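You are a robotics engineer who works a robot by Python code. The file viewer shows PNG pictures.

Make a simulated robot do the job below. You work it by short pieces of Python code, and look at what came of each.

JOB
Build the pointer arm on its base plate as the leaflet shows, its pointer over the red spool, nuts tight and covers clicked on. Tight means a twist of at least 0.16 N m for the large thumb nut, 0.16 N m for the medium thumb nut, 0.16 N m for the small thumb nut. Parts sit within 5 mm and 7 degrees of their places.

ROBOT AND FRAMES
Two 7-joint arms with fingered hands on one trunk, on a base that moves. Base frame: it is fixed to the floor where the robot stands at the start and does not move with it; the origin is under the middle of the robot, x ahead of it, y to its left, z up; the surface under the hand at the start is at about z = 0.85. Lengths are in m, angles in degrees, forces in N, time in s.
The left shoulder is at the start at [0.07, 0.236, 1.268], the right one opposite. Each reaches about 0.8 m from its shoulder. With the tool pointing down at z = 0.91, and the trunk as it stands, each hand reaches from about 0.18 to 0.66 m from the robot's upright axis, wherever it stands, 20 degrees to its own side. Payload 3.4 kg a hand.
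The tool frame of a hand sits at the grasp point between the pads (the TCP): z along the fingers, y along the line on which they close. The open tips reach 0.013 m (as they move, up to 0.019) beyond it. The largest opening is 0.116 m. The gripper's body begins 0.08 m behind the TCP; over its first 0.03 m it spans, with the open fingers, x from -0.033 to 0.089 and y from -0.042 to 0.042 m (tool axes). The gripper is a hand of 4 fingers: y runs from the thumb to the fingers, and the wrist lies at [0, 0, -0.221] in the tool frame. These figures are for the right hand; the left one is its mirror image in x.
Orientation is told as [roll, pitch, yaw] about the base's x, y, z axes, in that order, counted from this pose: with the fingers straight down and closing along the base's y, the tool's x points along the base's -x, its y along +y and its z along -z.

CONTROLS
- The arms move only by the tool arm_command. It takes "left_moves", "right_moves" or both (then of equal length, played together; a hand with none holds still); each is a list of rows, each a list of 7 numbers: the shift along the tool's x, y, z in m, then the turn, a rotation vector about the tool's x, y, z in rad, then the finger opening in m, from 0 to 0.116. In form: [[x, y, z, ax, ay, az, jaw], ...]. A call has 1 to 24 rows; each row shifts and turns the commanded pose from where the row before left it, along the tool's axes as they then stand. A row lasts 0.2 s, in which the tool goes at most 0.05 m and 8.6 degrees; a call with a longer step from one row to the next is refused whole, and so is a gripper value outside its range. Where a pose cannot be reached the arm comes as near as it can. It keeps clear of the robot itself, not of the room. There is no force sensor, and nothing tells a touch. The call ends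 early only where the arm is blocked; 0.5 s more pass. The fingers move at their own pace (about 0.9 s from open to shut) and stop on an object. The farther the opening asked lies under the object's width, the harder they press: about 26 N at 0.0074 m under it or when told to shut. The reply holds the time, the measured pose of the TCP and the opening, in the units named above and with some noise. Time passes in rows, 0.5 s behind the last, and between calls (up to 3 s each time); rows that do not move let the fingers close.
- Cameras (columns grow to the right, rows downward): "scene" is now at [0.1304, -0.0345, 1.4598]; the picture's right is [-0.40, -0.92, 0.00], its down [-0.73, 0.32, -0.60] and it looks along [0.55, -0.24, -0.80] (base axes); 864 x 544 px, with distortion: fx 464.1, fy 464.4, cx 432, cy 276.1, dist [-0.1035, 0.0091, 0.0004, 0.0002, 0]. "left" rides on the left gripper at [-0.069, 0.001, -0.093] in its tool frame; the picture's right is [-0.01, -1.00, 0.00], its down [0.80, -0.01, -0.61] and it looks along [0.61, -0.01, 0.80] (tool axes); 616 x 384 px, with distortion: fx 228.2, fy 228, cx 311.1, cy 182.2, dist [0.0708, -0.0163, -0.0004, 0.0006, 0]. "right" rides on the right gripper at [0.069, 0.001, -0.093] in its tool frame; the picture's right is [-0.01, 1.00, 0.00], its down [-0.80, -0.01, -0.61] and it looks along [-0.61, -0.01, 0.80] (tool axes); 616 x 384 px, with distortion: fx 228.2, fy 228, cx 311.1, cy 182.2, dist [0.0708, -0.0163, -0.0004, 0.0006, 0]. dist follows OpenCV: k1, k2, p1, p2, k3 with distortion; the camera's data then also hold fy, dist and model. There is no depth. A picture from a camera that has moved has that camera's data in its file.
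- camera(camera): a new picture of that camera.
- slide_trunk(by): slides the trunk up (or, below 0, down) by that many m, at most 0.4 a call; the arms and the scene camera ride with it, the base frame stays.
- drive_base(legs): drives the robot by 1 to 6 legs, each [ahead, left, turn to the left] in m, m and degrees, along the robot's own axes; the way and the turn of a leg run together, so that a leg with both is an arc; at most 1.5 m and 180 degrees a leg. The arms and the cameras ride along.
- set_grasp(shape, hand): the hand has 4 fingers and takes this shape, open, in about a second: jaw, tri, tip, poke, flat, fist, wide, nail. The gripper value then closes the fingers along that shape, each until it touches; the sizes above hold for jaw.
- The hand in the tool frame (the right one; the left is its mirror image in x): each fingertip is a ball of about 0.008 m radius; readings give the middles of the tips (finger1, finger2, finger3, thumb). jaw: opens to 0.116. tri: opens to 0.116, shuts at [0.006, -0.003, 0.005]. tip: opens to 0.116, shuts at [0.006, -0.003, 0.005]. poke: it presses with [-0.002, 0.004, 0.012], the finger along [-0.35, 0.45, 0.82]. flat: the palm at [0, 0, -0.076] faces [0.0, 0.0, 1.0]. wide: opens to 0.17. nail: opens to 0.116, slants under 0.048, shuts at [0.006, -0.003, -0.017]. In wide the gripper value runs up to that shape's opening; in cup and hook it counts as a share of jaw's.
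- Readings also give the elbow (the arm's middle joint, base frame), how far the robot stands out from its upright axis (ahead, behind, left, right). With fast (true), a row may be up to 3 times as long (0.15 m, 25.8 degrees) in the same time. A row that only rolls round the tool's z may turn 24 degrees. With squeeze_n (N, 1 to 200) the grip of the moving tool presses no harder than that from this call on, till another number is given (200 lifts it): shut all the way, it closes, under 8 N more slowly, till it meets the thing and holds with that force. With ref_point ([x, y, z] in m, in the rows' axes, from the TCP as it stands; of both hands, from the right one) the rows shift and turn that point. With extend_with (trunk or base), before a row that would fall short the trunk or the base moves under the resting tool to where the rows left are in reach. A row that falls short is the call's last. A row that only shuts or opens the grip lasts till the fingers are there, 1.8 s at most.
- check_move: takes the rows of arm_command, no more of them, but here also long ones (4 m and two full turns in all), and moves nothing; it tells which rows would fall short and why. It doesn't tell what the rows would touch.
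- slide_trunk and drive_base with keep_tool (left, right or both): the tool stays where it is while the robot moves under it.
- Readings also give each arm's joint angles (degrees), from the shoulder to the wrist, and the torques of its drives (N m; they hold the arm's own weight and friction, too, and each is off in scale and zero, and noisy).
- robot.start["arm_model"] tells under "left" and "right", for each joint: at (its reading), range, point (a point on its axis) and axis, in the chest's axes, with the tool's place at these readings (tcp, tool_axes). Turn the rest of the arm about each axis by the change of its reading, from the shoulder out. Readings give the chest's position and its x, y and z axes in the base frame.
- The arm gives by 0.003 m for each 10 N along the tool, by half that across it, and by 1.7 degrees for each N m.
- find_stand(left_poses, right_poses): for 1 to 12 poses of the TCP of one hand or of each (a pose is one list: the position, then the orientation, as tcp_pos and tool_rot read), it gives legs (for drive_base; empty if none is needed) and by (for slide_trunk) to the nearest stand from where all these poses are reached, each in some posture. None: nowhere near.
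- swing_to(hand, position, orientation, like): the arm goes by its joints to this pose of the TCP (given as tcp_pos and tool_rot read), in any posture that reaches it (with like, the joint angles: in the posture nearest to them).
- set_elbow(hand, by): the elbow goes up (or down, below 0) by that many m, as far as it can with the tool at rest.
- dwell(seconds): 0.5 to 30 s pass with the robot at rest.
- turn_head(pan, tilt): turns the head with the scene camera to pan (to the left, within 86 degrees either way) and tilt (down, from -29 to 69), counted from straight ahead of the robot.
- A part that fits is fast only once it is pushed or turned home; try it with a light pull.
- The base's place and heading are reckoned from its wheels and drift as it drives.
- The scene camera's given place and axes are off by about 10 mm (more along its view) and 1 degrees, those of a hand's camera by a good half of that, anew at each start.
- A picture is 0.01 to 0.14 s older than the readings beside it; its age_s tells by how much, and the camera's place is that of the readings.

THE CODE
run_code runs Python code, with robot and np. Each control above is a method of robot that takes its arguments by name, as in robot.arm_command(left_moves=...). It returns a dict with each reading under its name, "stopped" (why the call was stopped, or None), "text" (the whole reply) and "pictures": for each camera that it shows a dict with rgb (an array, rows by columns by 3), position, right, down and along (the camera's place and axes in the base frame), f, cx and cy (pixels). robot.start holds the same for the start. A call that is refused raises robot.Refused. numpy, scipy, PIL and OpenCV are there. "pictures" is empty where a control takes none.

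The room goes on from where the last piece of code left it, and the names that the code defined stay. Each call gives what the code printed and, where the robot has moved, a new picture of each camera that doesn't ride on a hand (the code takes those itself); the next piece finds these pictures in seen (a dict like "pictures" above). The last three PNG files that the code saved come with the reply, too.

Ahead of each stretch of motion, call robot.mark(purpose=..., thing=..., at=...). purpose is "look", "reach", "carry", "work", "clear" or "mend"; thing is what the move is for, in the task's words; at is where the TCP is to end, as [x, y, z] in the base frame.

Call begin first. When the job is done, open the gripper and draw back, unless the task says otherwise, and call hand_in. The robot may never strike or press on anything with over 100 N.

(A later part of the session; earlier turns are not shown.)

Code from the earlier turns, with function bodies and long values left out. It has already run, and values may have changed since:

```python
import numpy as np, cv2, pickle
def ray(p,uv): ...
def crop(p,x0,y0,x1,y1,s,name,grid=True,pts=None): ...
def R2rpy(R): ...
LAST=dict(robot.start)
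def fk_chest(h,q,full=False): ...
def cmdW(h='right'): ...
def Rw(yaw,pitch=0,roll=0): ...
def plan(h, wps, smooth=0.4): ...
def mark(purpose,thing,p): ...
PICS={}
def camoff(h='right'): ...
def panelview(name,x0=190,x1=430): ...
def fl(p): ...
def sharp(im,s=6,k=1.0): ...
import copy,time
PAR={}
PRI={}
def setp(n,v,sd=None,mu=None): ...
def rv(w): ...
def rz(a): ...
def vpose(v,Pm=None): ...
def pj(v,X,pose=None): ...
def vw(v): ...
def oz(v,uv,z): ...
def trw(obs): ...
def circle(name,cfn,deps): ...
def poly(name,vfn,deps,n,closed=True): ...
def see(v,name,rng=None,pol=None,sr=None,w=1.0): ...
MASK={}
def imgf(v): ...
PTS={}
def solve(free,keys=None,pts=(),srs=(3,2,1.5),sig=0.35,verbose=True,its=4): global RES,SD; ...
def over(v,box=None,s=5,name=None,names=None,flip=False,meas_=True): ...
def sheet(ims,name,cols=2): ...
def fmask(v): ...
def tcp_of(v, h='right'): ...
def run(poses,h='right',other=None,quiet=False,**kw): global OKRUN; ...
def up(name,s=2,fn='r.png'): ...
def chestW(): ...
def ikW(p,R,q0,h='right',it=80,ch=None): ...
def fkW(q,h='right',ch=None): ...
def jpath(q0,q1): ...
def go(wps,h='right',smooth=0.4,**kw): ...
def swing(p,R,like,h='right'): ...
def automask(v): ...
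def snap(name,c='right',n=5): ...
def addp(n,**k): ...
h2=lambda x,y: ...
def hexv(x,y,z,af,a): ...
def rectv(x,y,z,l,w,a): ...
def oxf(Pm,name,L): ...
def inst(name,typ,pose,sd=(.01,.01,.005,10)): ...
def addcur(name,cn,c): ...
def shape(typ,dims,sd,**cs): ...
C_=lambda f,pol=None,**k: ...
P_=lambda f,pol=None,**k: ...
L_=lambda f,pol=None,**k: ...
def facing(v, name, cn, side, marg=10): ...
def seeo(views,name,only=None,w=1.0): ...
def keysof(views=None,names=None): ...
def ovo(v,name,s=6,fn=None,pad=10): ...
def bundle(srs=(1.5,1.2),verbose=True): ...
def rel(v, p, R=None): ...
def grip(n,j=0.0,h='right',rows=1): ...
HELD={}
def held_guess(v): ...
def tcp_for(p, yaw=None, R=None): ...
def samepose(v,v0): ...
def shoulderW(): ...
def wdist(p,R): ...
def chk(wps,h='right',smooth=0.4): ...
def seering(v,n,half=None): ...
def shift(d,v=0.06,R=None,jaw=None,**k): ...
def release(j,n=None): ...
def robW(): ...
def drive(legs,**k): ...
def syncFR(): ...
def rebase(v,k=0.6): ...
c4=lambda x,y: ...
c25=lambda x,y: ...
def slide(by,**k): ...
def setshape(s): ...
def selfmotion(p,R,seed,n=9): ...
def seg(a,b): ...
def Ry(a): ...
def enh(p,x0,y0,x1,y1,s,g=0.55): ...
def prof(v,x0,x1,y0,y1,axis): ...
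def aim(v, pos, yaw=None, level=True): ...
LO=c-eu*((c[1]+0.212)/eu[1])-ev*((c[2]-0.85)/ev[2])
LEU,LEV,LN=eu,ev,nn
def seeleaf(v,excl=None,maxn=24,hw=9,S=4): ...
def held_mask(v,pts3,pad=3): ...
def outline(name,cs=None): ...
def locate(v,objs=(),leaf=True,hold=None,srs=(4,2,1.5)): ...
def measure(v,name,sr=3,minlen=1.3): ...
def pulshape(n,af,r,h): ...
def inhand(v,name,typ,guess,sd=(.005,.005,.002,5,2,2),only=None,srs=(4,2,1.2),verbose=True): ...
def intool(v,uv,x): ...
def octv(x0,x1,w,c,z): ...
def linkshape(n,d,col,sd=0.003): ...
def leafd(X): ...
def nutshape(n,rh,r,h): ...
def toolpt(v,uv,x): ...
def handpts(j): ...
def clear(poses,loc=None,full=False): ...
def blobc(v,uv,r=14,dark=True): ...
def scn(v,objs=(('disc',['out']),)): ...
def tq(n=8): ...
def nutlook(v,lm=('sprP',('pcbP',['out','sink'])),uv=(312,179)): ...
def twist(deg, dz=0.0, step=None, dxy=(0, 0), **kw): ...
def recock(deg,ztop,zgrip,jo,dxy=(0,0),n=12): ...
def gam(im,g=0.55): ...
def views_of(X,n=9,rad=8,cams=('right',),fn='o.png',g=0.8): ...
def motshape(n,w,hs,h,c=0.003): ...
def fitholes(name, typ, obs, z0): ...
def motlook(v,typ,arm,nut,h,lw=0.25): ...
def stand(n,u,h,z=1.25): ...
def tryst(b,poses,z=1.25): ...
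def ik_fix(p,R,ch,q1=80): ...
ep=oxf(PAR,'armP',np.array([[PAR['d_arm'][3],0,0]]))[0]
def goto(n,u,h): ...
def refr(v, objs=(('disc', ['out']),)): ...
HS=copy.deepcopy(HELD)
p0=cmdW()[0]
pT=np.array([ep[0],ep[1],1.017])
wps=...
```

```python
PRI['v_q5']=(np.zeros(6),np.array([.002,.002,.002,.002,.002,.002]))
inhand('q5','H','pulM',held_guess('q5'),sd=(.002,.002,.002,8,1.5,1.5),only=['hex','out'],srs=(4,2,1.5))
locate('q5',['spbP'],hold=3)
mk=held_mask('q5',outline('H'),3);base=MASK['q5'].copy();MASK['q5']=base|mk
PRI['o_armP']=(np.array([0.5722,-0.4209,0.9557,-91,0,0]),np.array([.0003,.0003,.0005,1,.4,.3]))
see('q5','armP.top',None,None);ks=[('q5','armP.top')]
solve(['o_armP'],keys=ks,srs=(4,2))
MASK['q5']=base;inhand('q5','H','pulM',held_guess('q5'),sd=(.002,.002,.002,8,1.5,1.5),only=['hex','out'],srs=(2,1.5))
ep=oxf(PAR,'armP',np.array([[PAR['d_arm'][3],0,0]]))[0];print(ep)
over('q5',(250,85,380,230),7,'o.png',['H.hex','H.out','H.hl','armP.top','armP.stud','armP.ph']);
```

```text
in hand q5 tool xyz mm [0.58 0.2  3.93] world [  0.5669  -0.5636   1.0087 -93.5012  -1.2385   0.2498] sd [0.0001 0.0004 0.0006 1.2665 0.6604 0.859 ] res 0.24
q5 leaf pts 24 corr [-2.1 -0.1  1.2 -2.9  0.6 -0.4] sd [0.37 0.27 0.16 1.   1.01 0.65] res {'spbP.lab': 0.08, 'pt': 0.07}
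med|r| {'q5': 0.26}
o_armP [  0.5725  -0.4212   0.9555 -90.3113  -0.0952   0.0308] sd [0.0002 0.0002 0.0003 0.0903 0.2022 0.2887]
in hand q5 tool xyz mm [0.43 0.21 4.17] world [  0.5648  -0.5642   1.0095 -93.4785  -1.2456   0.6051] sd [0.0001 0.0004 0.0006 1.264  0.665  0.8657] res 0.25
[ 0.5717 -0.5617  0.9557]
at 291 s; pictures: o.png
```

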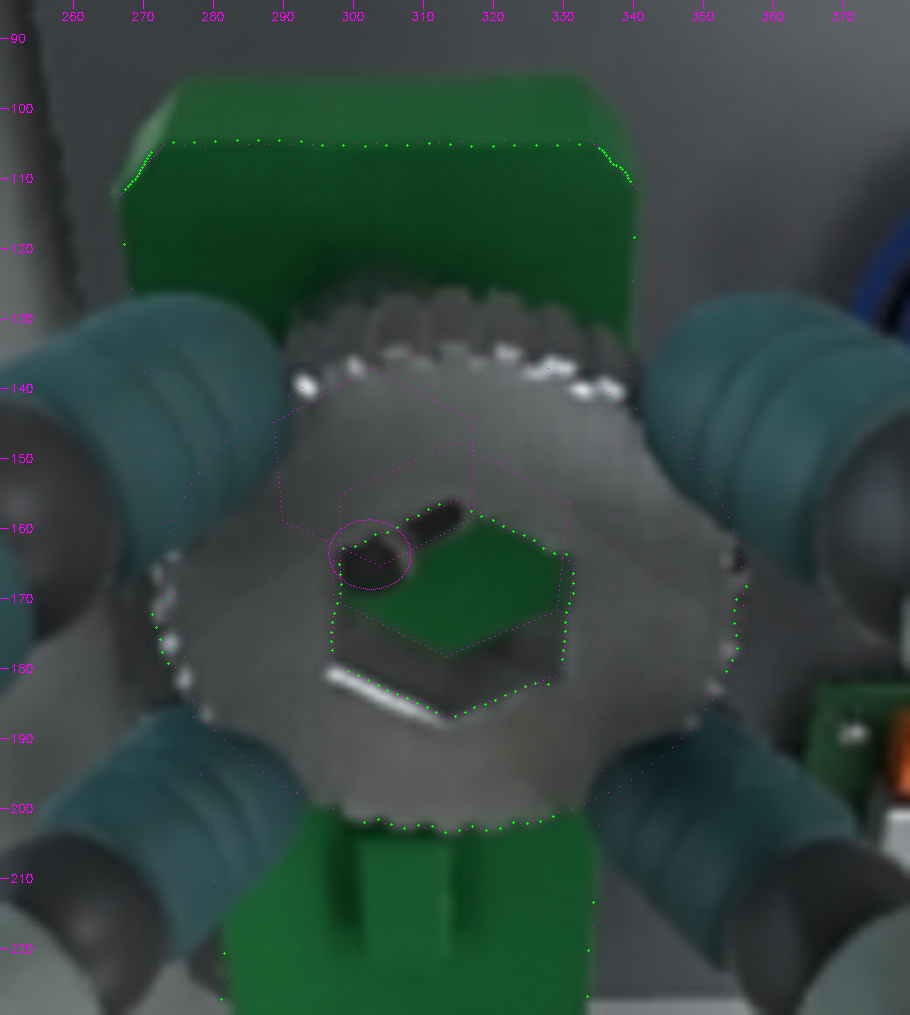

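```python
ya=PAR['o_armP'][3]
p,R=aim('q5',[ep[0],ep[1],0.9955],ya,level=False);print(p-cmdW()[0],R2rpy(R))
pc=cmdW()[0]
go([([p[0],p[1],pc[2]-0.001],R,None,0.04,15),(p,R,None,0.04)],smooth=0.2)
def pullook(v,typ,arm,only=('hex','out'),lm=('spbP',),lw=0.5,box=(250,85,380,230),extra=()):
    snap(v);PRI['v_'+v]=(np.zeros(6),np.array([.002]*6));base=MASK[v].copy()
    inhand(v,'H',typ,held_guess(v),sd=(.001,.001,.001,4,1.5,1.5),only=only,srs=(3,2,1.5),verbose=False)
    ex=held_mask(v,outline('H'),3);MASK[v]=base|ex;lp=seeleaf(v,ex)
    for n in lp:PTS[n][v][2]=lw
    see(v,arm+'.top',None,None);ks=[(v,arm+'.top')]
    for o in lm:ks+=seeo(v,*o) if isinstance(o,tuple) else seeo(v,o)
    solve(['v_'+v],keys=ks,pts=lp,srs=(5,3,2),verbose=False);print('corr',(PAR['v_'+v]*1000).round(1),{k[1]:round(float(np.median(np.abs(x))),2) for k,x in RES.items() if len(x)>4})
    MASK[v]=base;inhand(v,'H',typ,held_guess(v),sd=(.001,.001,.001,4,1.5,1.5),only=only,srs=(2,1.5))
    over(v,box,7,'o.png',['H.hex','H.out','H.hl',arm+'.top',arm+'.stud',arm+'.ph',*extra])
pullook('q6','pulM','armP');print(ep)
```

```text
[ 0.0068  0.0025 -0.014 ] [-0.0175 -0.0027 91.9613]
right t=292.1 W [ 0.5723 -0.5617  0.9985] [ 0.   0.1 92. ] err mm [-3.7 -3.1 -4.5] deg [-0.1   0.01  0.01] op 0.0252 q [86.1, 130.2, -96.0, 69.4, -84.4, 82.4, -43.6] tq [-3.2, 0.07, 5.74, -1.11, 0.13, -0.06, 0.05] chest z 1.2503
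corr [-1.7 -0.5  0.8 -1.5  0.4 -3. ] {'armP.top': 0.28, 'spbP.lab': 0.03, 'pt': 0.14}
in hand q6 tool xyz mm [0.58 0.13 4.07] world [  0.5717  -0.5619   0.9948 -88.7192  -1.0976   1.0901] sd [0.0001 0.0003 0.0005 1.1645 0.599  0.8271] res 0.19
[ 0.5717 -0.5617  0.9557]
at 292 s; pictures: scene, o.png
```

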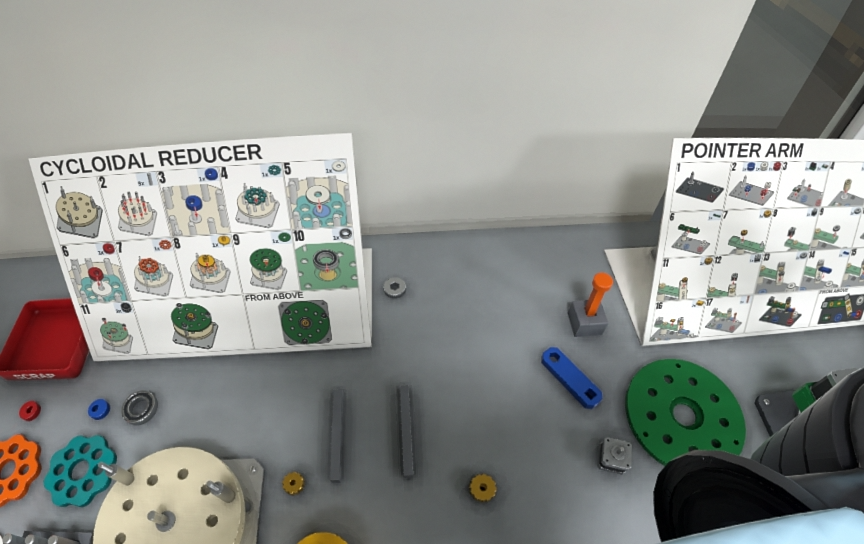

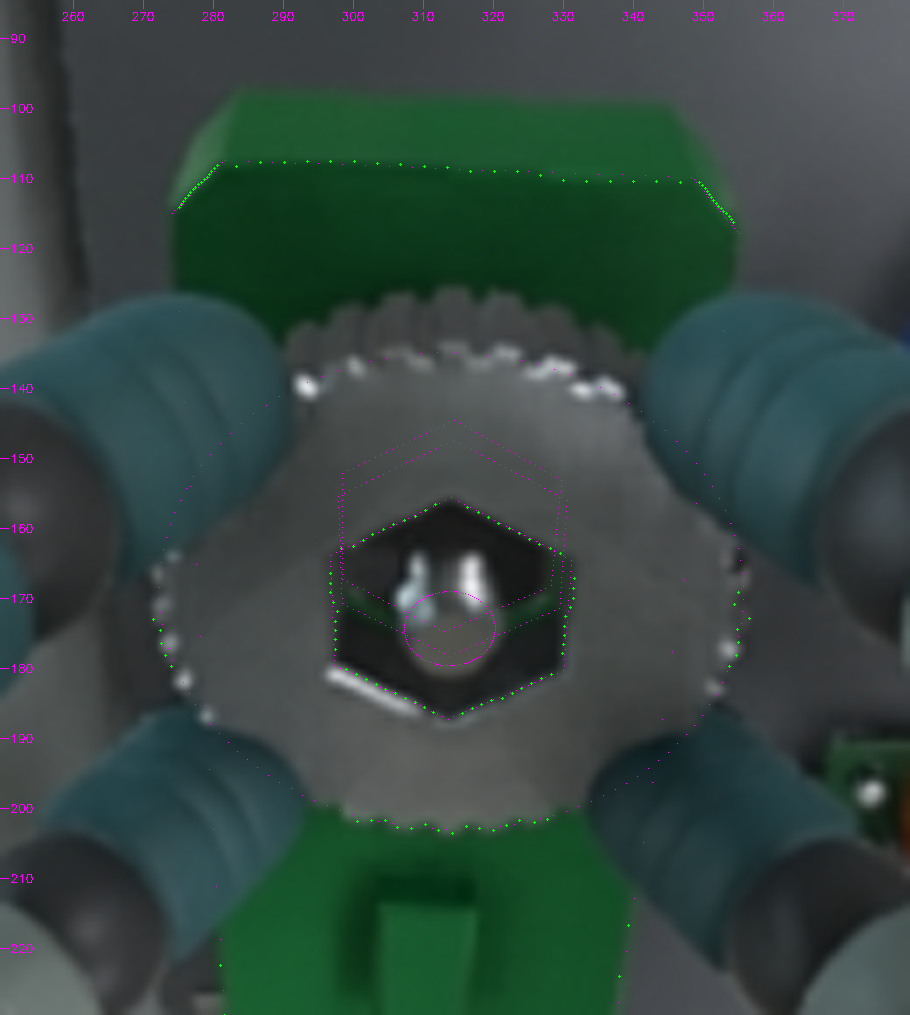

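```python
pc,Rc=cmdW()
go([(pc+[0,0.0003,-0.011],rz(-0.6)@Rc,None,0.02)],smooth=0.2)
pullook('q7','pulM','armP',only=('out','hex'));print(ep)
```

```text
right t=293.3 W [ 0.5713 -0.5598  0.9881] [-0.4  0.1 91.7] err mm [-4.7 -1.6 -3.9] deg [-0.09 -0.39  0.31] op 0.0251 q [86.9, 130.1, -97.8, 69.1, -84.2, 80.9, -43.4] tq [-3.44, 0.11, 5.71, -1.21, -0.1, -0.08, 0.04] chest z 1.2503
corr [-1.2  0.4  1.5 -2.2  0.6 -1.3] {'armP.top': 0.29, 'spbP.lab': 0.09, 'pt': 0.08}
in hand q7 tool xyz mm [1.56 0.19 2.63] world [  0.5716  -0.5626   0.9864 -88.8216  -0.3878   0.5372] sd [0.0001 0.0003 0.0004 1.1047 0.5934 0.8116] res 0.15
[ 0.5717 -0.5617  0.9557]
at 293 s; pictures: scene, o.png
```

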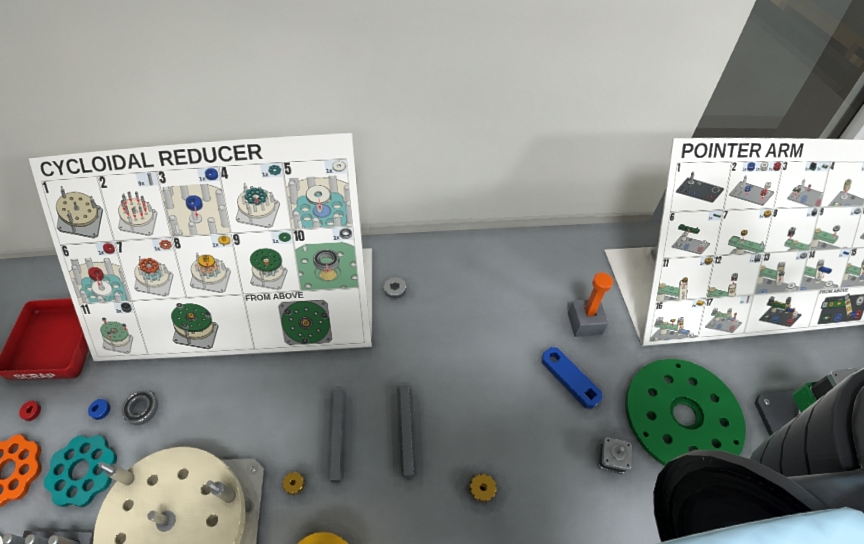

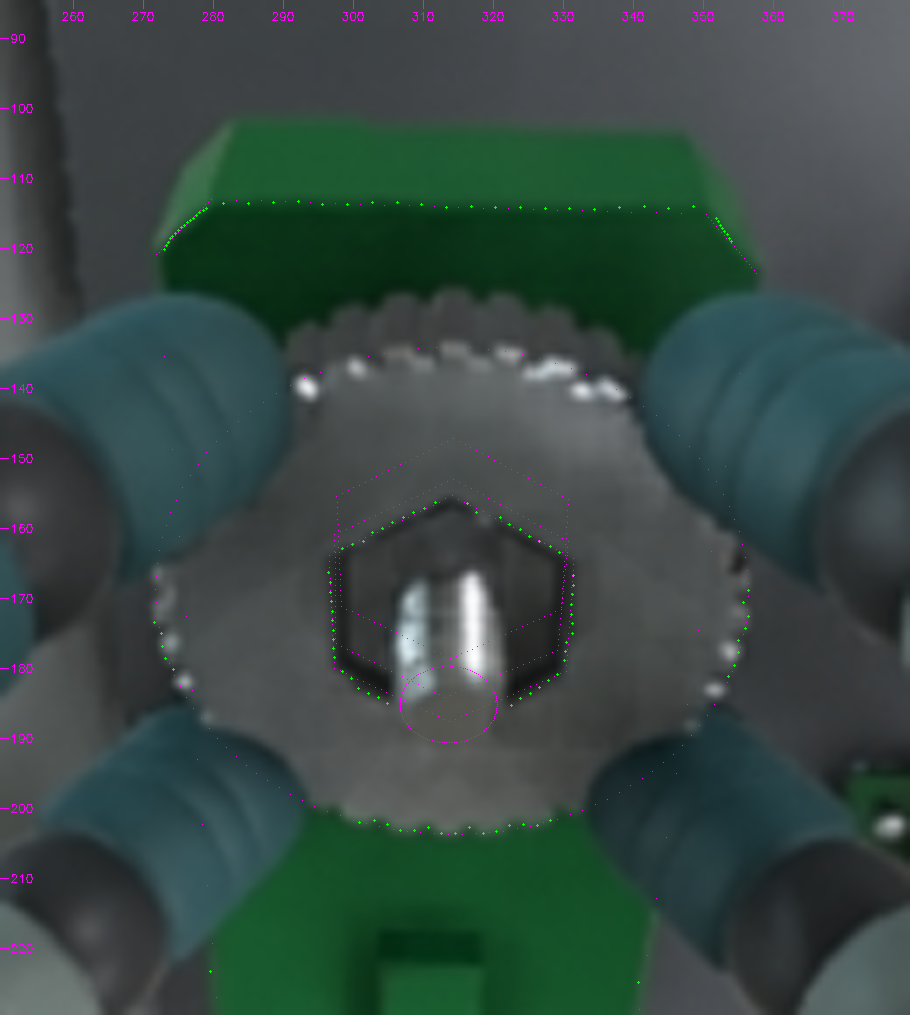

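```python
shift([0,0,-0.0188],0.03)
pullook('q8','pulM','armP',only=('out',));print(ep,LAST['right_fingertips'])
```

```text
right t=294.8 W [ 0.5722 -0.5605  0.9702] [-0.4  0.1 91.7] err mm [-3.7 -2.2 -3. ] deg [-0.09 -0.39  0.31] op 0.0251 q [88.2, 129.4, -101.3, 68.4, -84.0, 78.4, -43.7] tq [-3.47, 0.76, 5.72, -1.27, -0.11, -0.16, 0.09] chest z 1.2503
corr [-1.9  0.4  0.9 -2.8 -2.6 -5. ] {'armP.top': 0.45, 'spbP.lab': 0.1, 'pt': 0.1}
in hand q8 tool xyz mm [1.67 0.2  2.57] world [  0.5715  -0.5627   0.9675 -88.8598  -0.2677  -0.1268] sd [0.0002 0.0006 0.0005 4.     1.3007 1.3237] res 0.22
[ 0.5717 -0.5617  0.9557] [[0.0189, 0.022, 0.0041], [-0.0191, 0.0204, 0.0047], [-0.0189, -0.0187, 0.0052], [0.0183, -0.0183, 0.0038]]
at 295 s; pictures: scene, o.png
```

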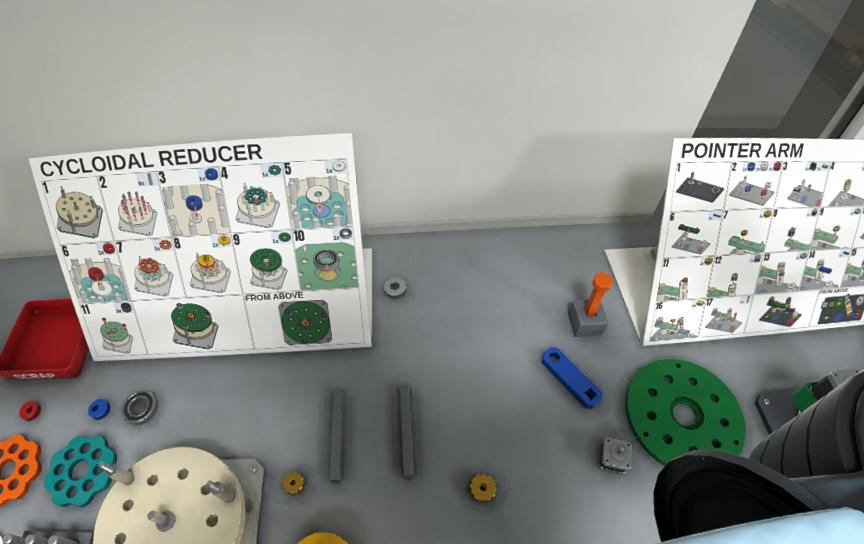

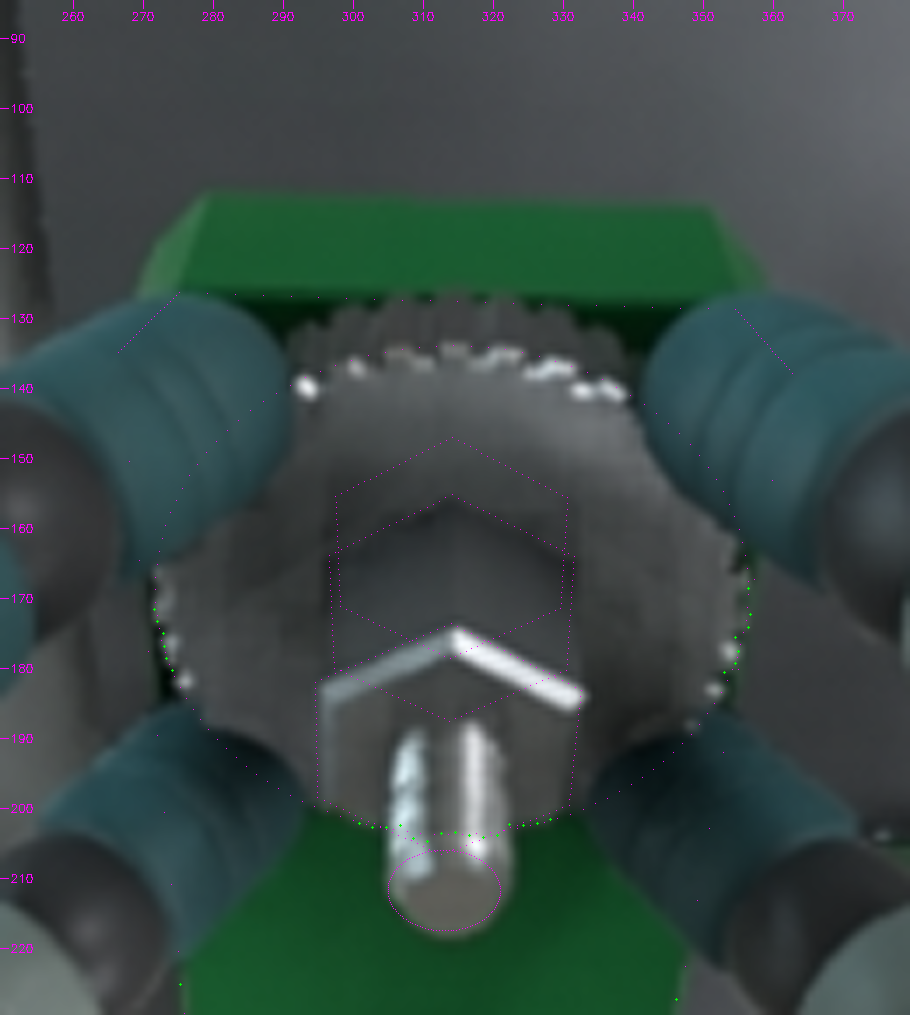

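```python
def wristmodel(v,hv,rd=0.038,hl=0.042,rw=0.038):
    t,R=tcp_of(hv);q=PICS[hv]['read']['right_joint angles'];w=t-0.2214*R[:,2]
    # q6 axis in the tool frame from q7
    a=R@rz(-q[6])@np.array(A6);b=np.cross(a,R[:,2]);th=np.linspace(0,2*np.pi,60)
    X=[w+s*hl*a+rd*(np.outer(np.cos(th),b)+np.outer(np.sin(th),R[:,2])) for s in (-1,1)]
    X+=[t+z*R[:,2]+rw*(np.outer(np.cos(th),R[:,0])+np.outer(np.sin(th),R[:,1])) for z in (-.135,-.165)]
    X+=[t+np.array([[x,y,z] for x in (-.033,.033) for y in np.linspace(-.042,.042,20) for z in (-.08,-.11)])@R.T]
    X=np.concatenate(X);uv=pj(v,X);return gam(crop(PICS[v],*(uv.min(0)-30),*(uv.max(0)+30),4,None,pts=uv),.7)
q=np.array(LAST['right_joint angles']);pp,RR,pts,axs=fk_chest('right',q,True);A6=rz(q[6])@RR.T@axs[5];print(A6,RR.T@axs[6])
sheet([wristmodel('S22','m2'),wristmodel('S23','m4'),wristmodel('S14','a1'),wristmodel('S17','n1')],'o.png',2)
```

```text
[-1.     -0.0001 -0.    ] [-0.  0.  1.]
at 295 s; pictures: none, as the robot has not moved
```

```python
ims=[wristmodel('S22','m2'),wristmodel('S23','m4'),wristmodel('S14','a1'),wristmodel('S17','n1')];print([i.shape for i in ims])
sheet(ims[:2],'w1.png',2);sheet(ims[2:],'w2.png',2)
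```

```text
[(996, 744, 3), (1120, 972, 3), (924, 668, 3), (792, 760, 3)]
at 295 s; pictures: w1.png, w2.png
```

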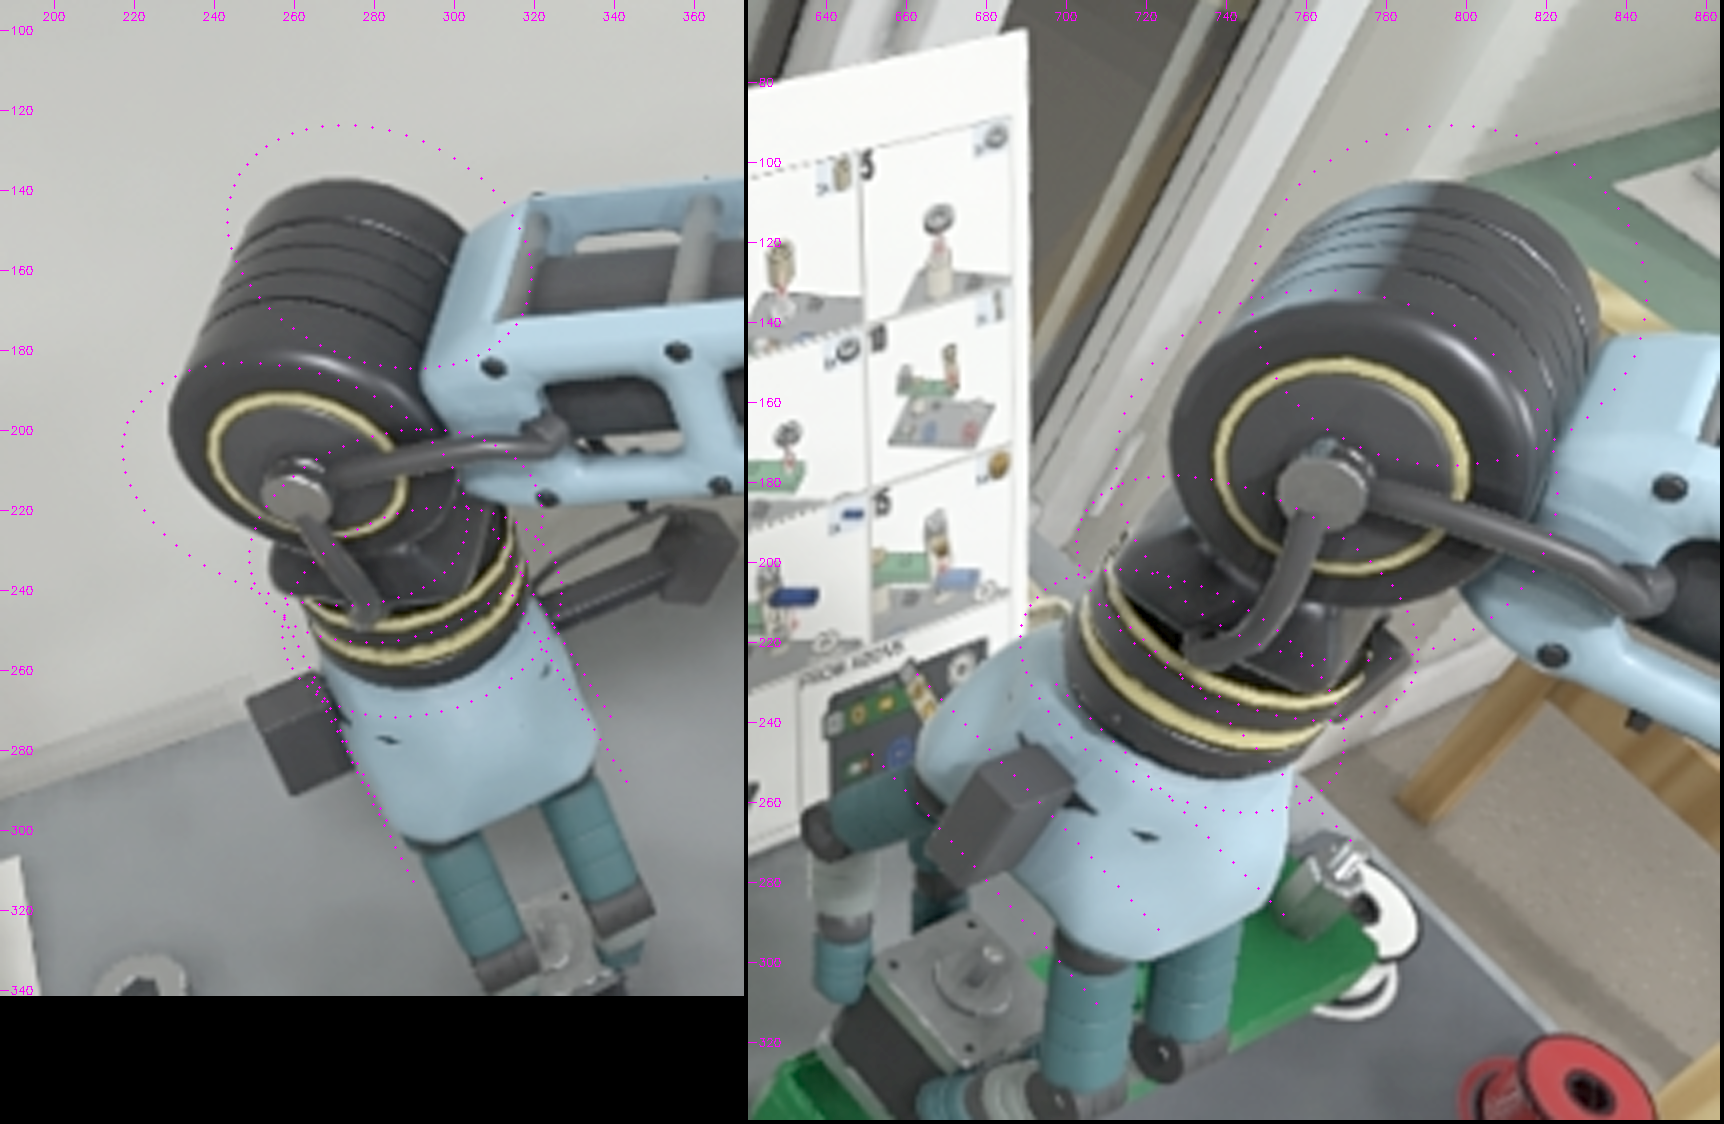

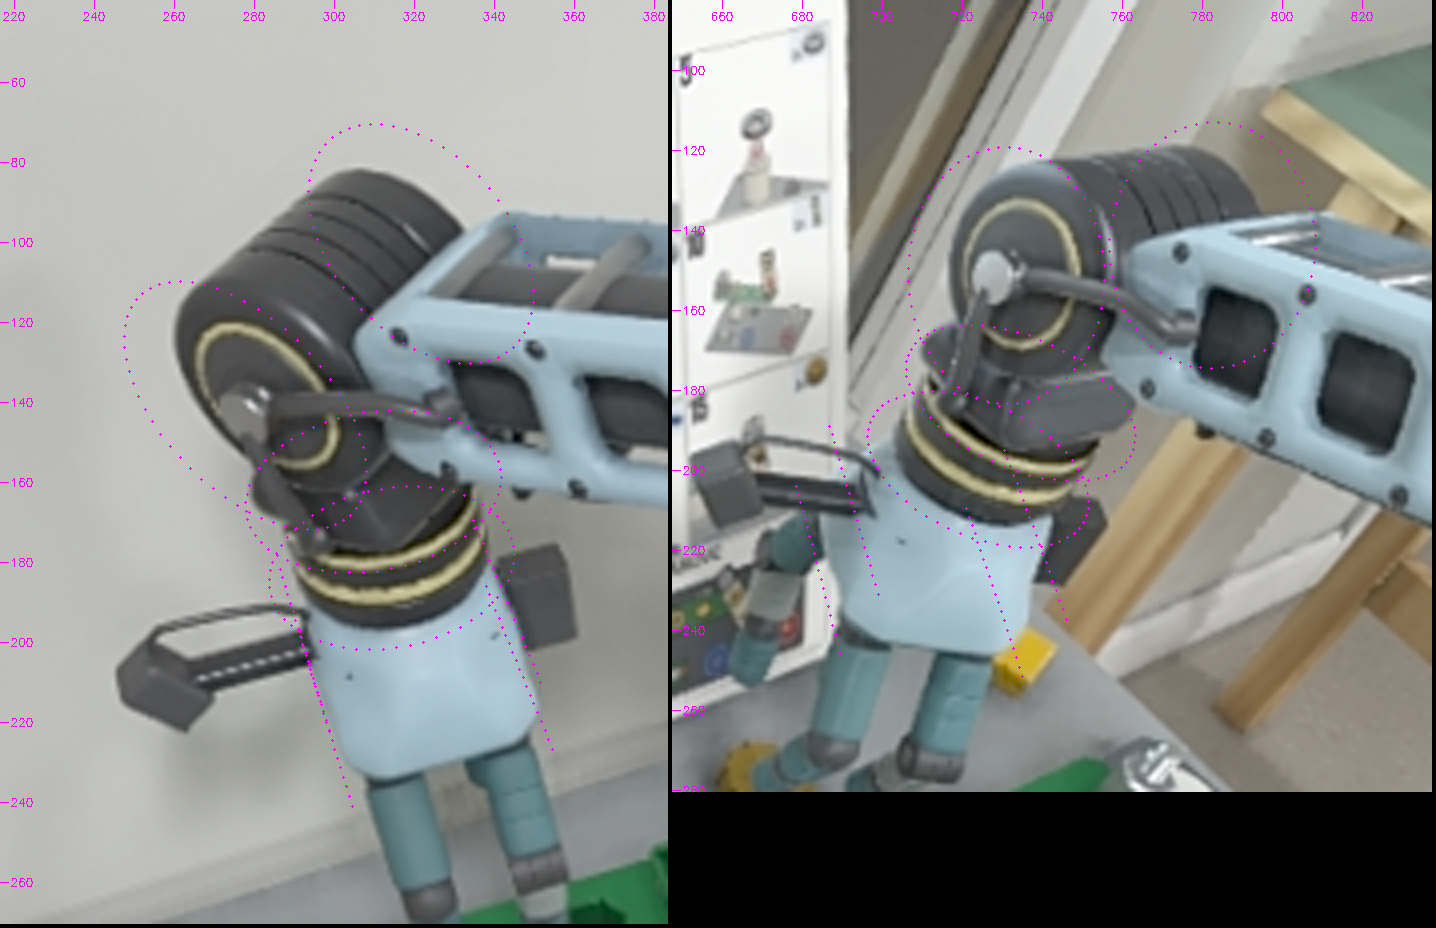

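```python
def onleaf(v,uv):
    q=vw(v);d=ray(q,np.array(uv,float).reshape(-1,2));t=((LO-q['position'])@LN)/(d@LN);return q['position']+d*t[:,None]
print(onleaf('S24',[(690,68),(692,220)]),onleaf('q5',[h2(264,14)]),onleaf('n17',[(331.5,265.5),(362,320)]),onleaf('A3',[(161,0),(163.5,120)]))
def Rtilt(yaw,a):  # lean the wrist by a degrees toward the tool's -y side
    return Rw(yaw)@rv(np.radians([a,0,0]))
fa=-8.3;fh=np.array([0.804,-0.682]);fd=rz(fa)[:2,0]
g=0.042;pf=np.r_[fh+g*fd,0.865];pp=np.r_[ep[:2]+g*rz(-150.4)[:2,0],0.984]
print(pf,pp,Rtilt(fa,-3)[:,2])
for b in [(0.315,-0.115,8),(0.31,-0.13,10),(0.32,-0.12,5)]:
    tryst(b,[('fpick',pf,Rtilt(fa,-3)),('fplace',pp,209.6),('fplaceH',pp+[0,0,.04],209.6),('nutM',[0.55,0.057,0.864],200),('nutP',[ep[0],ep[1],1.0],200),('motS',[0.57,-0.11,0.88],90),('motP',[0.613,-0.538,1.02],120)])
```

```text
[[ 0.8724 -0.6347  1.1128]
 [ 0.7461 -0.6389  0.8939]] [[ 0.7221 -0.6341  0.8521]] [[ 0.7226 -0.6344  0.853 ]
 [ 0.7638 -0.6316  0.9245]] [[ 0.7299 -0.634   0.8657]
 [ 0.7765 -0.6346  0.9466]]
[ 0.8456 -0.6881  0.865 ] [ 0.5352 -0.5825  0.984 ] [ 0.0076  0.0518 -0.9986]
stand (0.315, -0.115, 8) S [ 0.412 -0.341  1.25 ]
  fpick    d 0.585 hor 0.562 az  -48 [ 67.  48. -93.   6. -68.  74.  61.] e 0.0065
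  fplace   d 0.275 hor 0.271 az  -71 [  78.  142.  -96.  135.  -92.   74. -119.] e 0.0000
  fplaceH  d 0.272 hor 0.271 az  -71 [  83.  144.  -89.  136.  -88.   84. -121.] e 0.0000
  nutM     d 0.452 hor 0.421 az   63 [  62.  -10. -100.   89. -118.   86.    0.] e 0.0000
  nutP     d 0.274 hor 0.273 az  -62 [  81.  135.  -92.  135.  -91.   80. -102.] e 0.0000
  motS     d 0.317 hor 0.280 az   48 [  56.   26.  -94.  125. -125.   92.  107.] e 0.0000
  motP     d 0.282 hor 0.282 az  -52 [ 84. 124. -88. 133. -90.  85. -13.] e 0.0000
stand (0.31, -0.13, 10) S [ 0.415 -0.352  1.25 ]
  fpick    d 0.576 hor 0.552 az  -49 [ 66.  59. -92.  24. -71.  71.  70.] e 0.0000
  fplace   d 0.264 hor 0.260 az  -72 [  78.  145.  -96.  138.  -93.   74. -118.] e 0.0000
  fplaceH  d 0.260 hor 0.260 az  -72 [  83.  147.  -89.  138.  -88.   84. -119.] e 0.0043
  nutM     d 0.462 hor 0.431 az   62 [  62.  -11.  -99.   86. -117.   85.   -0.] e 0.0000
  nutP     d 0.264 hor 0.262 az  -63 [  81.  137.  -92.  138.  -92.   79. -100.] e 0.0000
  motS     d 0.324 hor 0.288 az   47 [  57.   25.  -93.  124. -125.   92.  108.] e 0.0000
  motP     d 0.272 hor 0.272 az  -53 [ 84. 127. -88. 136. -90.  85. -11.] e 0.0000
stand (0.32, -0.12, 5) S [ 0.405 -0.35   1.25 ]
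  fpick    d 0.585 hor 0.561 az  -43 [ 68.  49. -91.  16. -73.  73.  67.] e 0.0054
  fplace   d 0.270 hor 0.266 az  -66 [  78.  138.  -95.  136.  -93.   75. -117.] e 0.0000
  fplaceH  d 0.266 hor 0.266 az  -66 [  83.  140.  -88.  137.  -88.   85. -118.] e 0.0000
  nutM     d 0.463 hor 0.433 az   65 [  61.  -14. -100.   86. -118.   86.   -2.] e 0.0000
  nutP     d 0.271 hor 0.269 az  -57 [ 81. 130. -91. 136. -92.  80. -99.] e 0.0000
  motS     d 0.328 hor 0.292 az   51 [  65.   21. -101.  123. -120.   87.  110.] e 0.0000
  motP     d 0.280 hor 0.280 az  -47 [ 84. 119. -88. 134. -90.  86. -11.] e 0.0000
at 295 s; pictures: none, as the robot has not moved
```

```python
tryst((0.293,-0.16,22),[('fpick',pf,Rtilt(fa,-3)),('fhov',pf+[0,-.02,.1],Rtilt(fa,-3)),('mid',[0.66,-0.74,1.03],60)])
p0=cmdW()[0]
mark('clear','medium pulley',p0+[0,0,.06])
release(0.04)
go([(p0+[0,0,0.035],None,None,0.12),(p0+[0.03,0.025,0.07],Rw(75),0.05,0.15)])
snap('q9')
mark('reach','beige forearm',pf)
goto(0.293,-0.16,22)
refr('S26');snap('f0');up('f0')
```

```text
stand (0.293, -0.16, 22) S [ 0.441 -0.356  1.25 ]
  fpick    d 0.554 hor 0.529 az  -63 [  65.   82. -102.   46.  -62.   63.   77.] e 0.0000
  fhov     d 0.546 hor 0.543 az  -64 [ 78.  90. -93.  51. -77.  79.  79.] e 0.0000
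  mid      d 0.442 hor 0.442 az  -82 [ 81. 131. -88.  92. -85.  85.  13.] e 0.0000
right t=297.6 W [ 0.6017 -0.537   1.0405] [-0.2 -0.1 75. ] err mm [-4.2 -3.7 -2.7] deg [ 0.04 -0.22 -0.03] op 0.0498 q [82.0, 129.5, -88.2, 74.9, -83.8, 86.9, -20.1] tq [-3.21, 1.15, 5.99, -0.84, 0.08, -0.01, 0.11] chest z 1.252
(array([ 0.284 , -0.1631]), np.float64(21.06852509489572))
right t=300.1 W [ 0.6196 -0.8186  1.0391] [-0.2 -0.2 76.7] err mm [ 6.3 -0.8 -4.1] deg [ 0.15 -0.24  0.47] op 0.0498 q [82.0, 129.5, -88.2, 74.8, -83.7, 86.9, -20.2] tq [-3.02, 2.12, 6.19, -0.7, 0.12, 0.07, 0.09] chest z 1.252
frame [0.0001 0.0014 0.1212] [0.001  0.0012 0.0827] leaf 24 v [ 0.   0.  -0.1  0.1  0.2  0. ] {'disc.out': 0.13, 'pt': 0.04}
(array([ 0.2844, -0.1611]), np.float64(21.189728066061534))
at 300 s; pictures: scene, r.png
```

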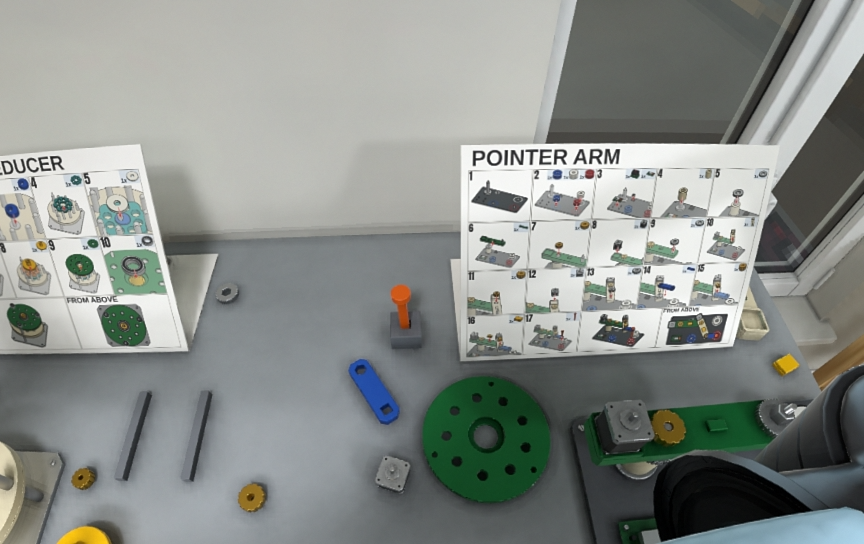

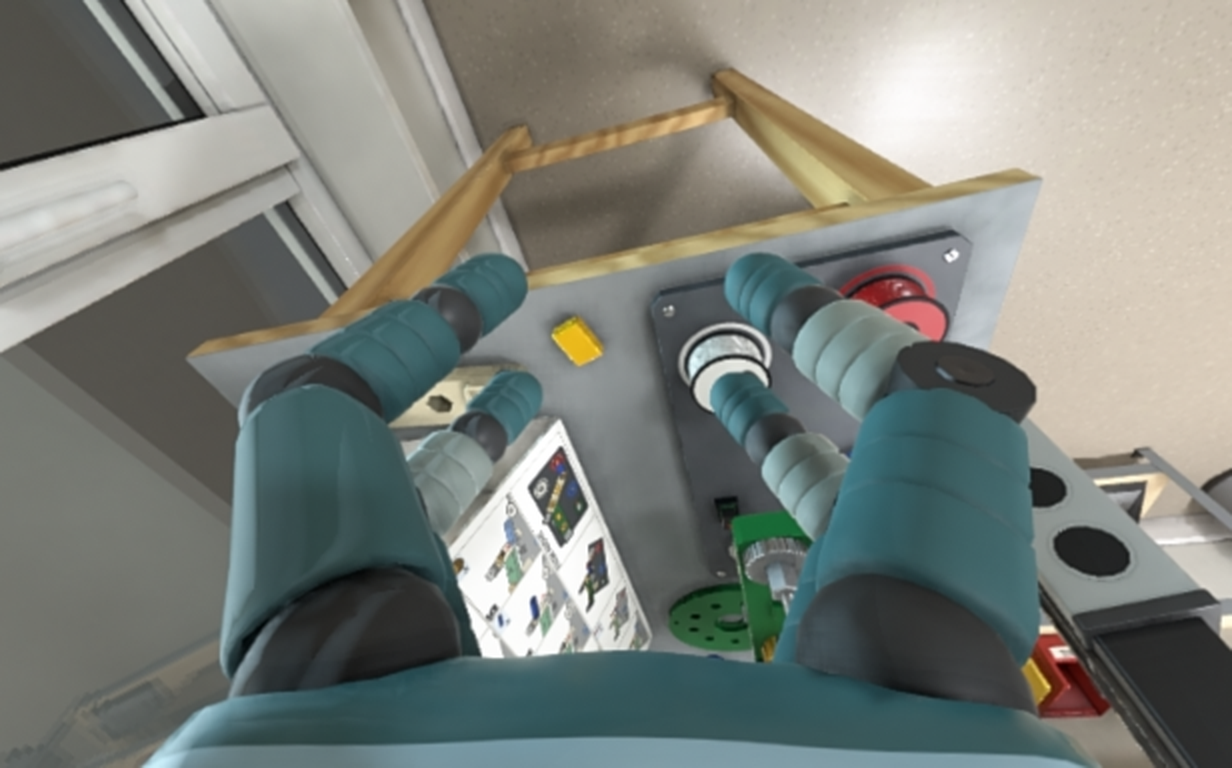

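```python
q=vw('f0');d=ray(q,np.array([h2(70,205)]))[0];print('handle',q['position']+d*(0.94-q['position'][0])/d[0])
def handpts(j):
    A=[[x,s*(j/2+.015),.006] for x in (-.027,.027) for s in (-1,1)]
    for f in np.linspace(0,1,4):
        A+=[[x,s*((.047+.2*j)*(1-f)+.044*f),-.043-.037*f] for x in (-.031,0,.031) for s in (-1,1)]
    A+=[[x,y,z] for x in (-.033,0,.033) for y in (-.042,.042) for z in (-.095,-.11)]
    A+=[[.092,y,z] for y in (-.015,.015) for z in (-.08,-.12)]+[[-.062,y,z] for y in (-.015,.015) for z in (-.09,-.13)]
    A+=[[r*np.cos(a),r*np.sin(a),z] for a in np.radians(np.arange(0,360,30)) for r,z in ((.033,-.14),(.036,-.18),(.045,-.22),(.04,-.245))]
    return np.array(A)
def leafd(X):
    X=np.reshape(X,(-1,3));d=(0.720-X[:,0])*np.cos(np.radians(30))+(X[:,2]-0.848)*np.sin(np.radians(30))
    s=(X[:,0]-0.720)*np.sin(np.radians(30))+(X[:,2]-0.848)*np.cos(np.radians(30))
    du=np.maximum(0,np.maximum(X[:,1]+0.211,-0.635-X[:,1]));ds=np.maximum(0,s-0.306)
    return np.sqrt(np.maximum(np.maximum(d,-d-0.004),0)**2+du**2+ds**2)
hov=np.array([0.838,-0.715,0.955]);Rf=Rtilt(fa,-3)
wps=[([0.72,-0.77,1.02],Rw(25),0.056),([0.82,-0.728,0.985],Rf,0.056,0.18),(hov,Rf,0.056,0.1)]
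clear(plan('right',wps),full=True)
go(wps)
snap('f1');up('f1')
```

```text
handle [ 0.94   -0.8654  0.8609]
leaf [0.216 0.208 0.198 0.188 0.169 0.148 0.127 0.105 0.083 0.061 0.047 0.038 0.028 0.022 0.02 ]
wall [0.302 0.29  0.273 0.258 0.244 0.231 0.214 0.193 0.17  0.148 0.126 0.106 0.093 0.087 0.084]
low [1.036 1.034 1.03  1.027 1.023 1.02  1.016 1.01  1.002 0.994 0.985 0.975 0.962 0.951 0.947]
right t=303.8 W [ 0.8445 -0.7131  0.9526] [ 3.2 -0.3 -7.7] err mm [ 6.5  1.9 -2.4] deg [ 0.16 -0.32  0.59] op 0.0553 q [72.2, 88.0, -90.2, 47.8, -74.9, 76.8, 76.7] tq [4.54, 3.85, 4.14, -1.45, 0.17, 0.04, 0.07] chest z 1.2515
at 304 s; pictures: scene, r.png
```

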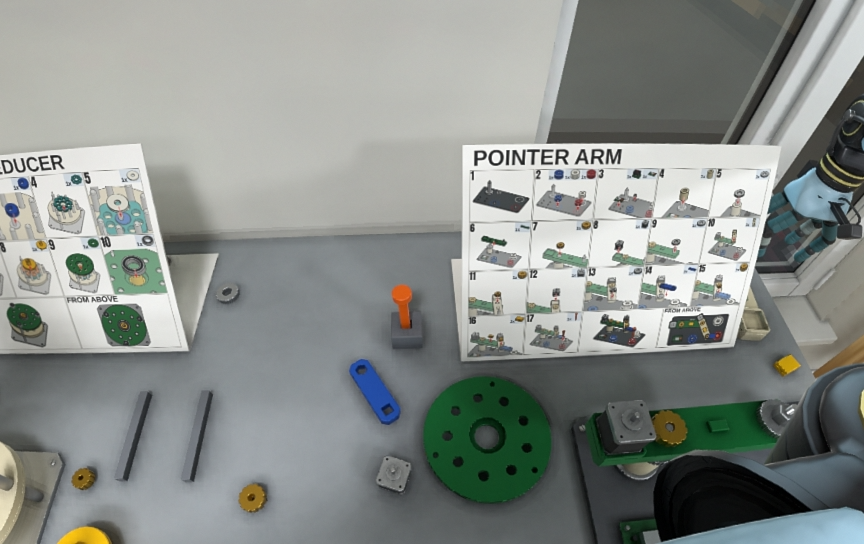

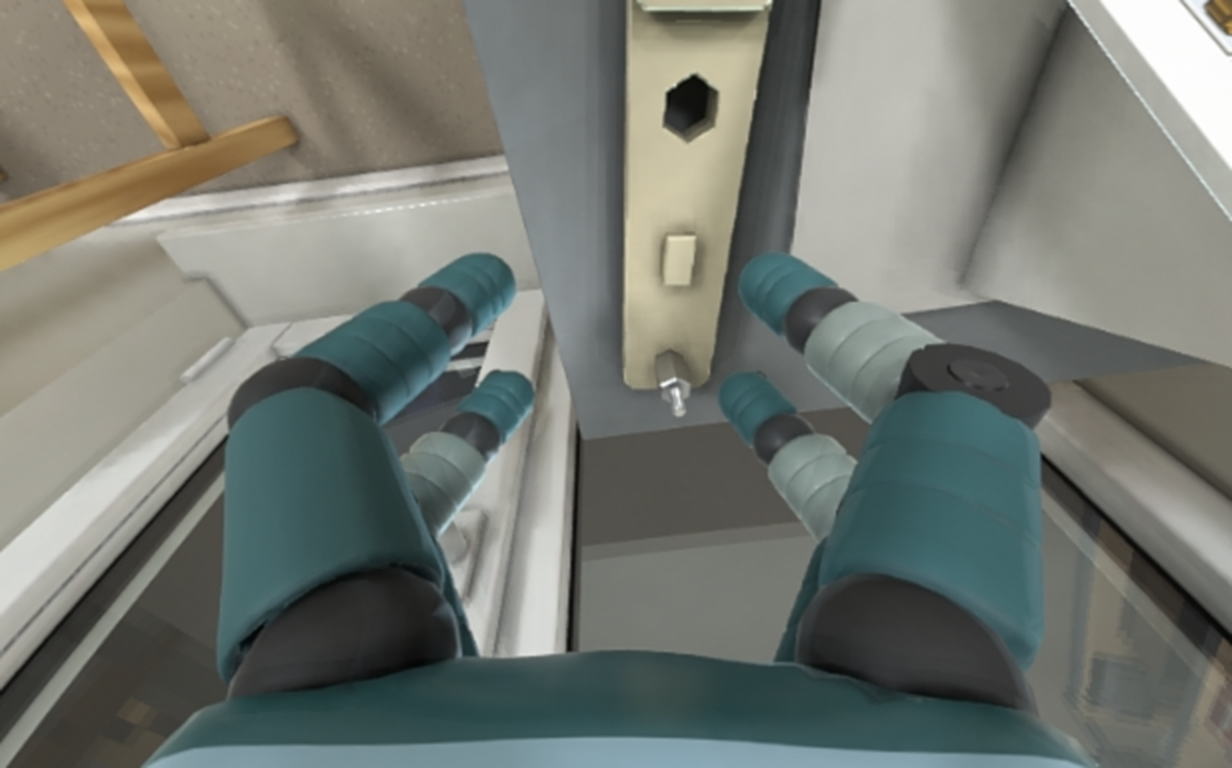

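```python
z=0.866
K=oz('f1',[h2(691,107),h2(667,363),h2(627,60),h2(759,60),h2(665,389),h2(702,12)],z);print(K)
print('rib',oz('f1',[h2(667,236),h2(696,236),h2(664,285),h2(690,285)],z+.007))
a=np.degrees(np.arctan2(*(K[1]-K[0])[1::-1]));L=np.linalg.norm(K[1]-K[0]);print(a,L)
def zalong(v,uv,xy):
    q=vw(v);d=ray(q,np.array([uv],float))[0];o=q['position'];t=((np.array(xy[:2])-o[:2])@d[:2])/(d[:2]@d[:2]);return o+d*t
print(zalong('f1',h2(676,390),K[1]),zalong('f1',h2(680,412),K[1]))
print('flap edge',oz('f1',[h2(818,20),h2(793,240)],0.851))
```

```text
[[ 0.8055 -0.6814  0.866 ]
 [ 0.9158 -0.6982  0.866 ]
 [ 0.7893 -0.7017  0.866 ]
 [ 0.7958 -0.6588  0.866 ]
 [ 0.9329 -0.7006  0.866 ]
 [ 0.7809 -0.6771  0.866 ]]
rib [[ 0.847  -0.6937  0.873 ]
 [ 0.8488 -0.6823  0.873 ]
 [ 0.8682 -0.6966  0.873 ]
 [ 0.8701 -0.6856  0.873 ]]
-8.647245841921013 0.11157690961989546
[ 0.9157 -0.6967  0.8873] [ 0.9157 -0.697   0.902 ]
flap edge [[ 0.7897 -0.6353  0.851 ]
 [ 0.8676 -0.6355  0.851 ]]
at 304 s; pictures: none, as the robot has not moved
```

```python
linkshape('fore',[.0185,.0435,.017,.111,.0135,.022,.036,.0535,.0215,.0115,.007,-.047,.043,.007,.129,.036],None)
inst('fore','fore',[0.8052,-0.681,0.866,-8.5])
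for v in ['A3','w6','n17','f0']:automask(v)
def leafmask(v):
    cs=np.array([[0.720,-0.211,0.848],[0.720,-0.636,0.848],[0.873,-0.636,1.113],[0.873,-0.211,1.113]]);E=np.concatenate([np.linspace(cs[i],cs[(i+1)%4],200) for i in range(4)]);uv=pj(v,E);uv=uv[uv[:,0]>-900]
    H,Wd=PICS[v]['rgb'].shape[:2];m=np.zeros((H,Wd),np.uint8);cv2.fillPoly(m,[uv.round().astype(np.int32)],1);m=cv2.dilate(m,np.ones((7,7),np.uint8))>0
    MASK[v]=MASK[v]|m if v in MASK else m
for v in ['A3','w6','n17','S26']:leafmask(v)
ks=seeo('f1','fore',['hex','hl','ph','rib','pko','stud']);see('f1','fore.top',None,None);ks.append(('f1','fore.top'))
for v in ['A3','w6','n17','S26']:ks+=seeo(v,'fore',['hex','top','bot','pko','pki'])
ks+=seeo('f0','fore',['hex'])
solve(['o_fore','v_f1'],keys=ks,srs=(4,3),verbose=False)
solve(['o_fore','d_fore','v_f1','v_f0'],keys=ks,srs=(3,2,1.5));print(PAR['v_f1']*1000)
sheet([ovo('f1','fore',4),ovo('A3','fore',4)[:900,:800]],'o1.png',2)
```

```text
med|r| {'A3': 0.16, 'S26': 0.12, 'f0': 0.09, 'f1': 0.12, 'n17': 0.42, 'w6': 0.26}
o_fore [ 0.8046 -0.681   0.867  -8.4443] sd [0.0001 0.0001 0.0001 0.0798]
d_fore [ 0.018   0.0434  0.019   0.1086  0.014   0.0232  0.0355  0.0537  0.0216  0.0117  0.0036 -0.0482  0.044   0.0064  0.1271  0.0357] sd [0.0001 0.0002 0.0002 0.0008 0.0002 0.0009 0.0008 0.0004 0.0002 0.0002 0.0007 0.0001 0.0001 0.0001 0.0004 0.0001]
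[-1.2356  0.6921  0.0266  0.5412  1.3693  0.8328]
at 304 s; pictures: o1.png
```

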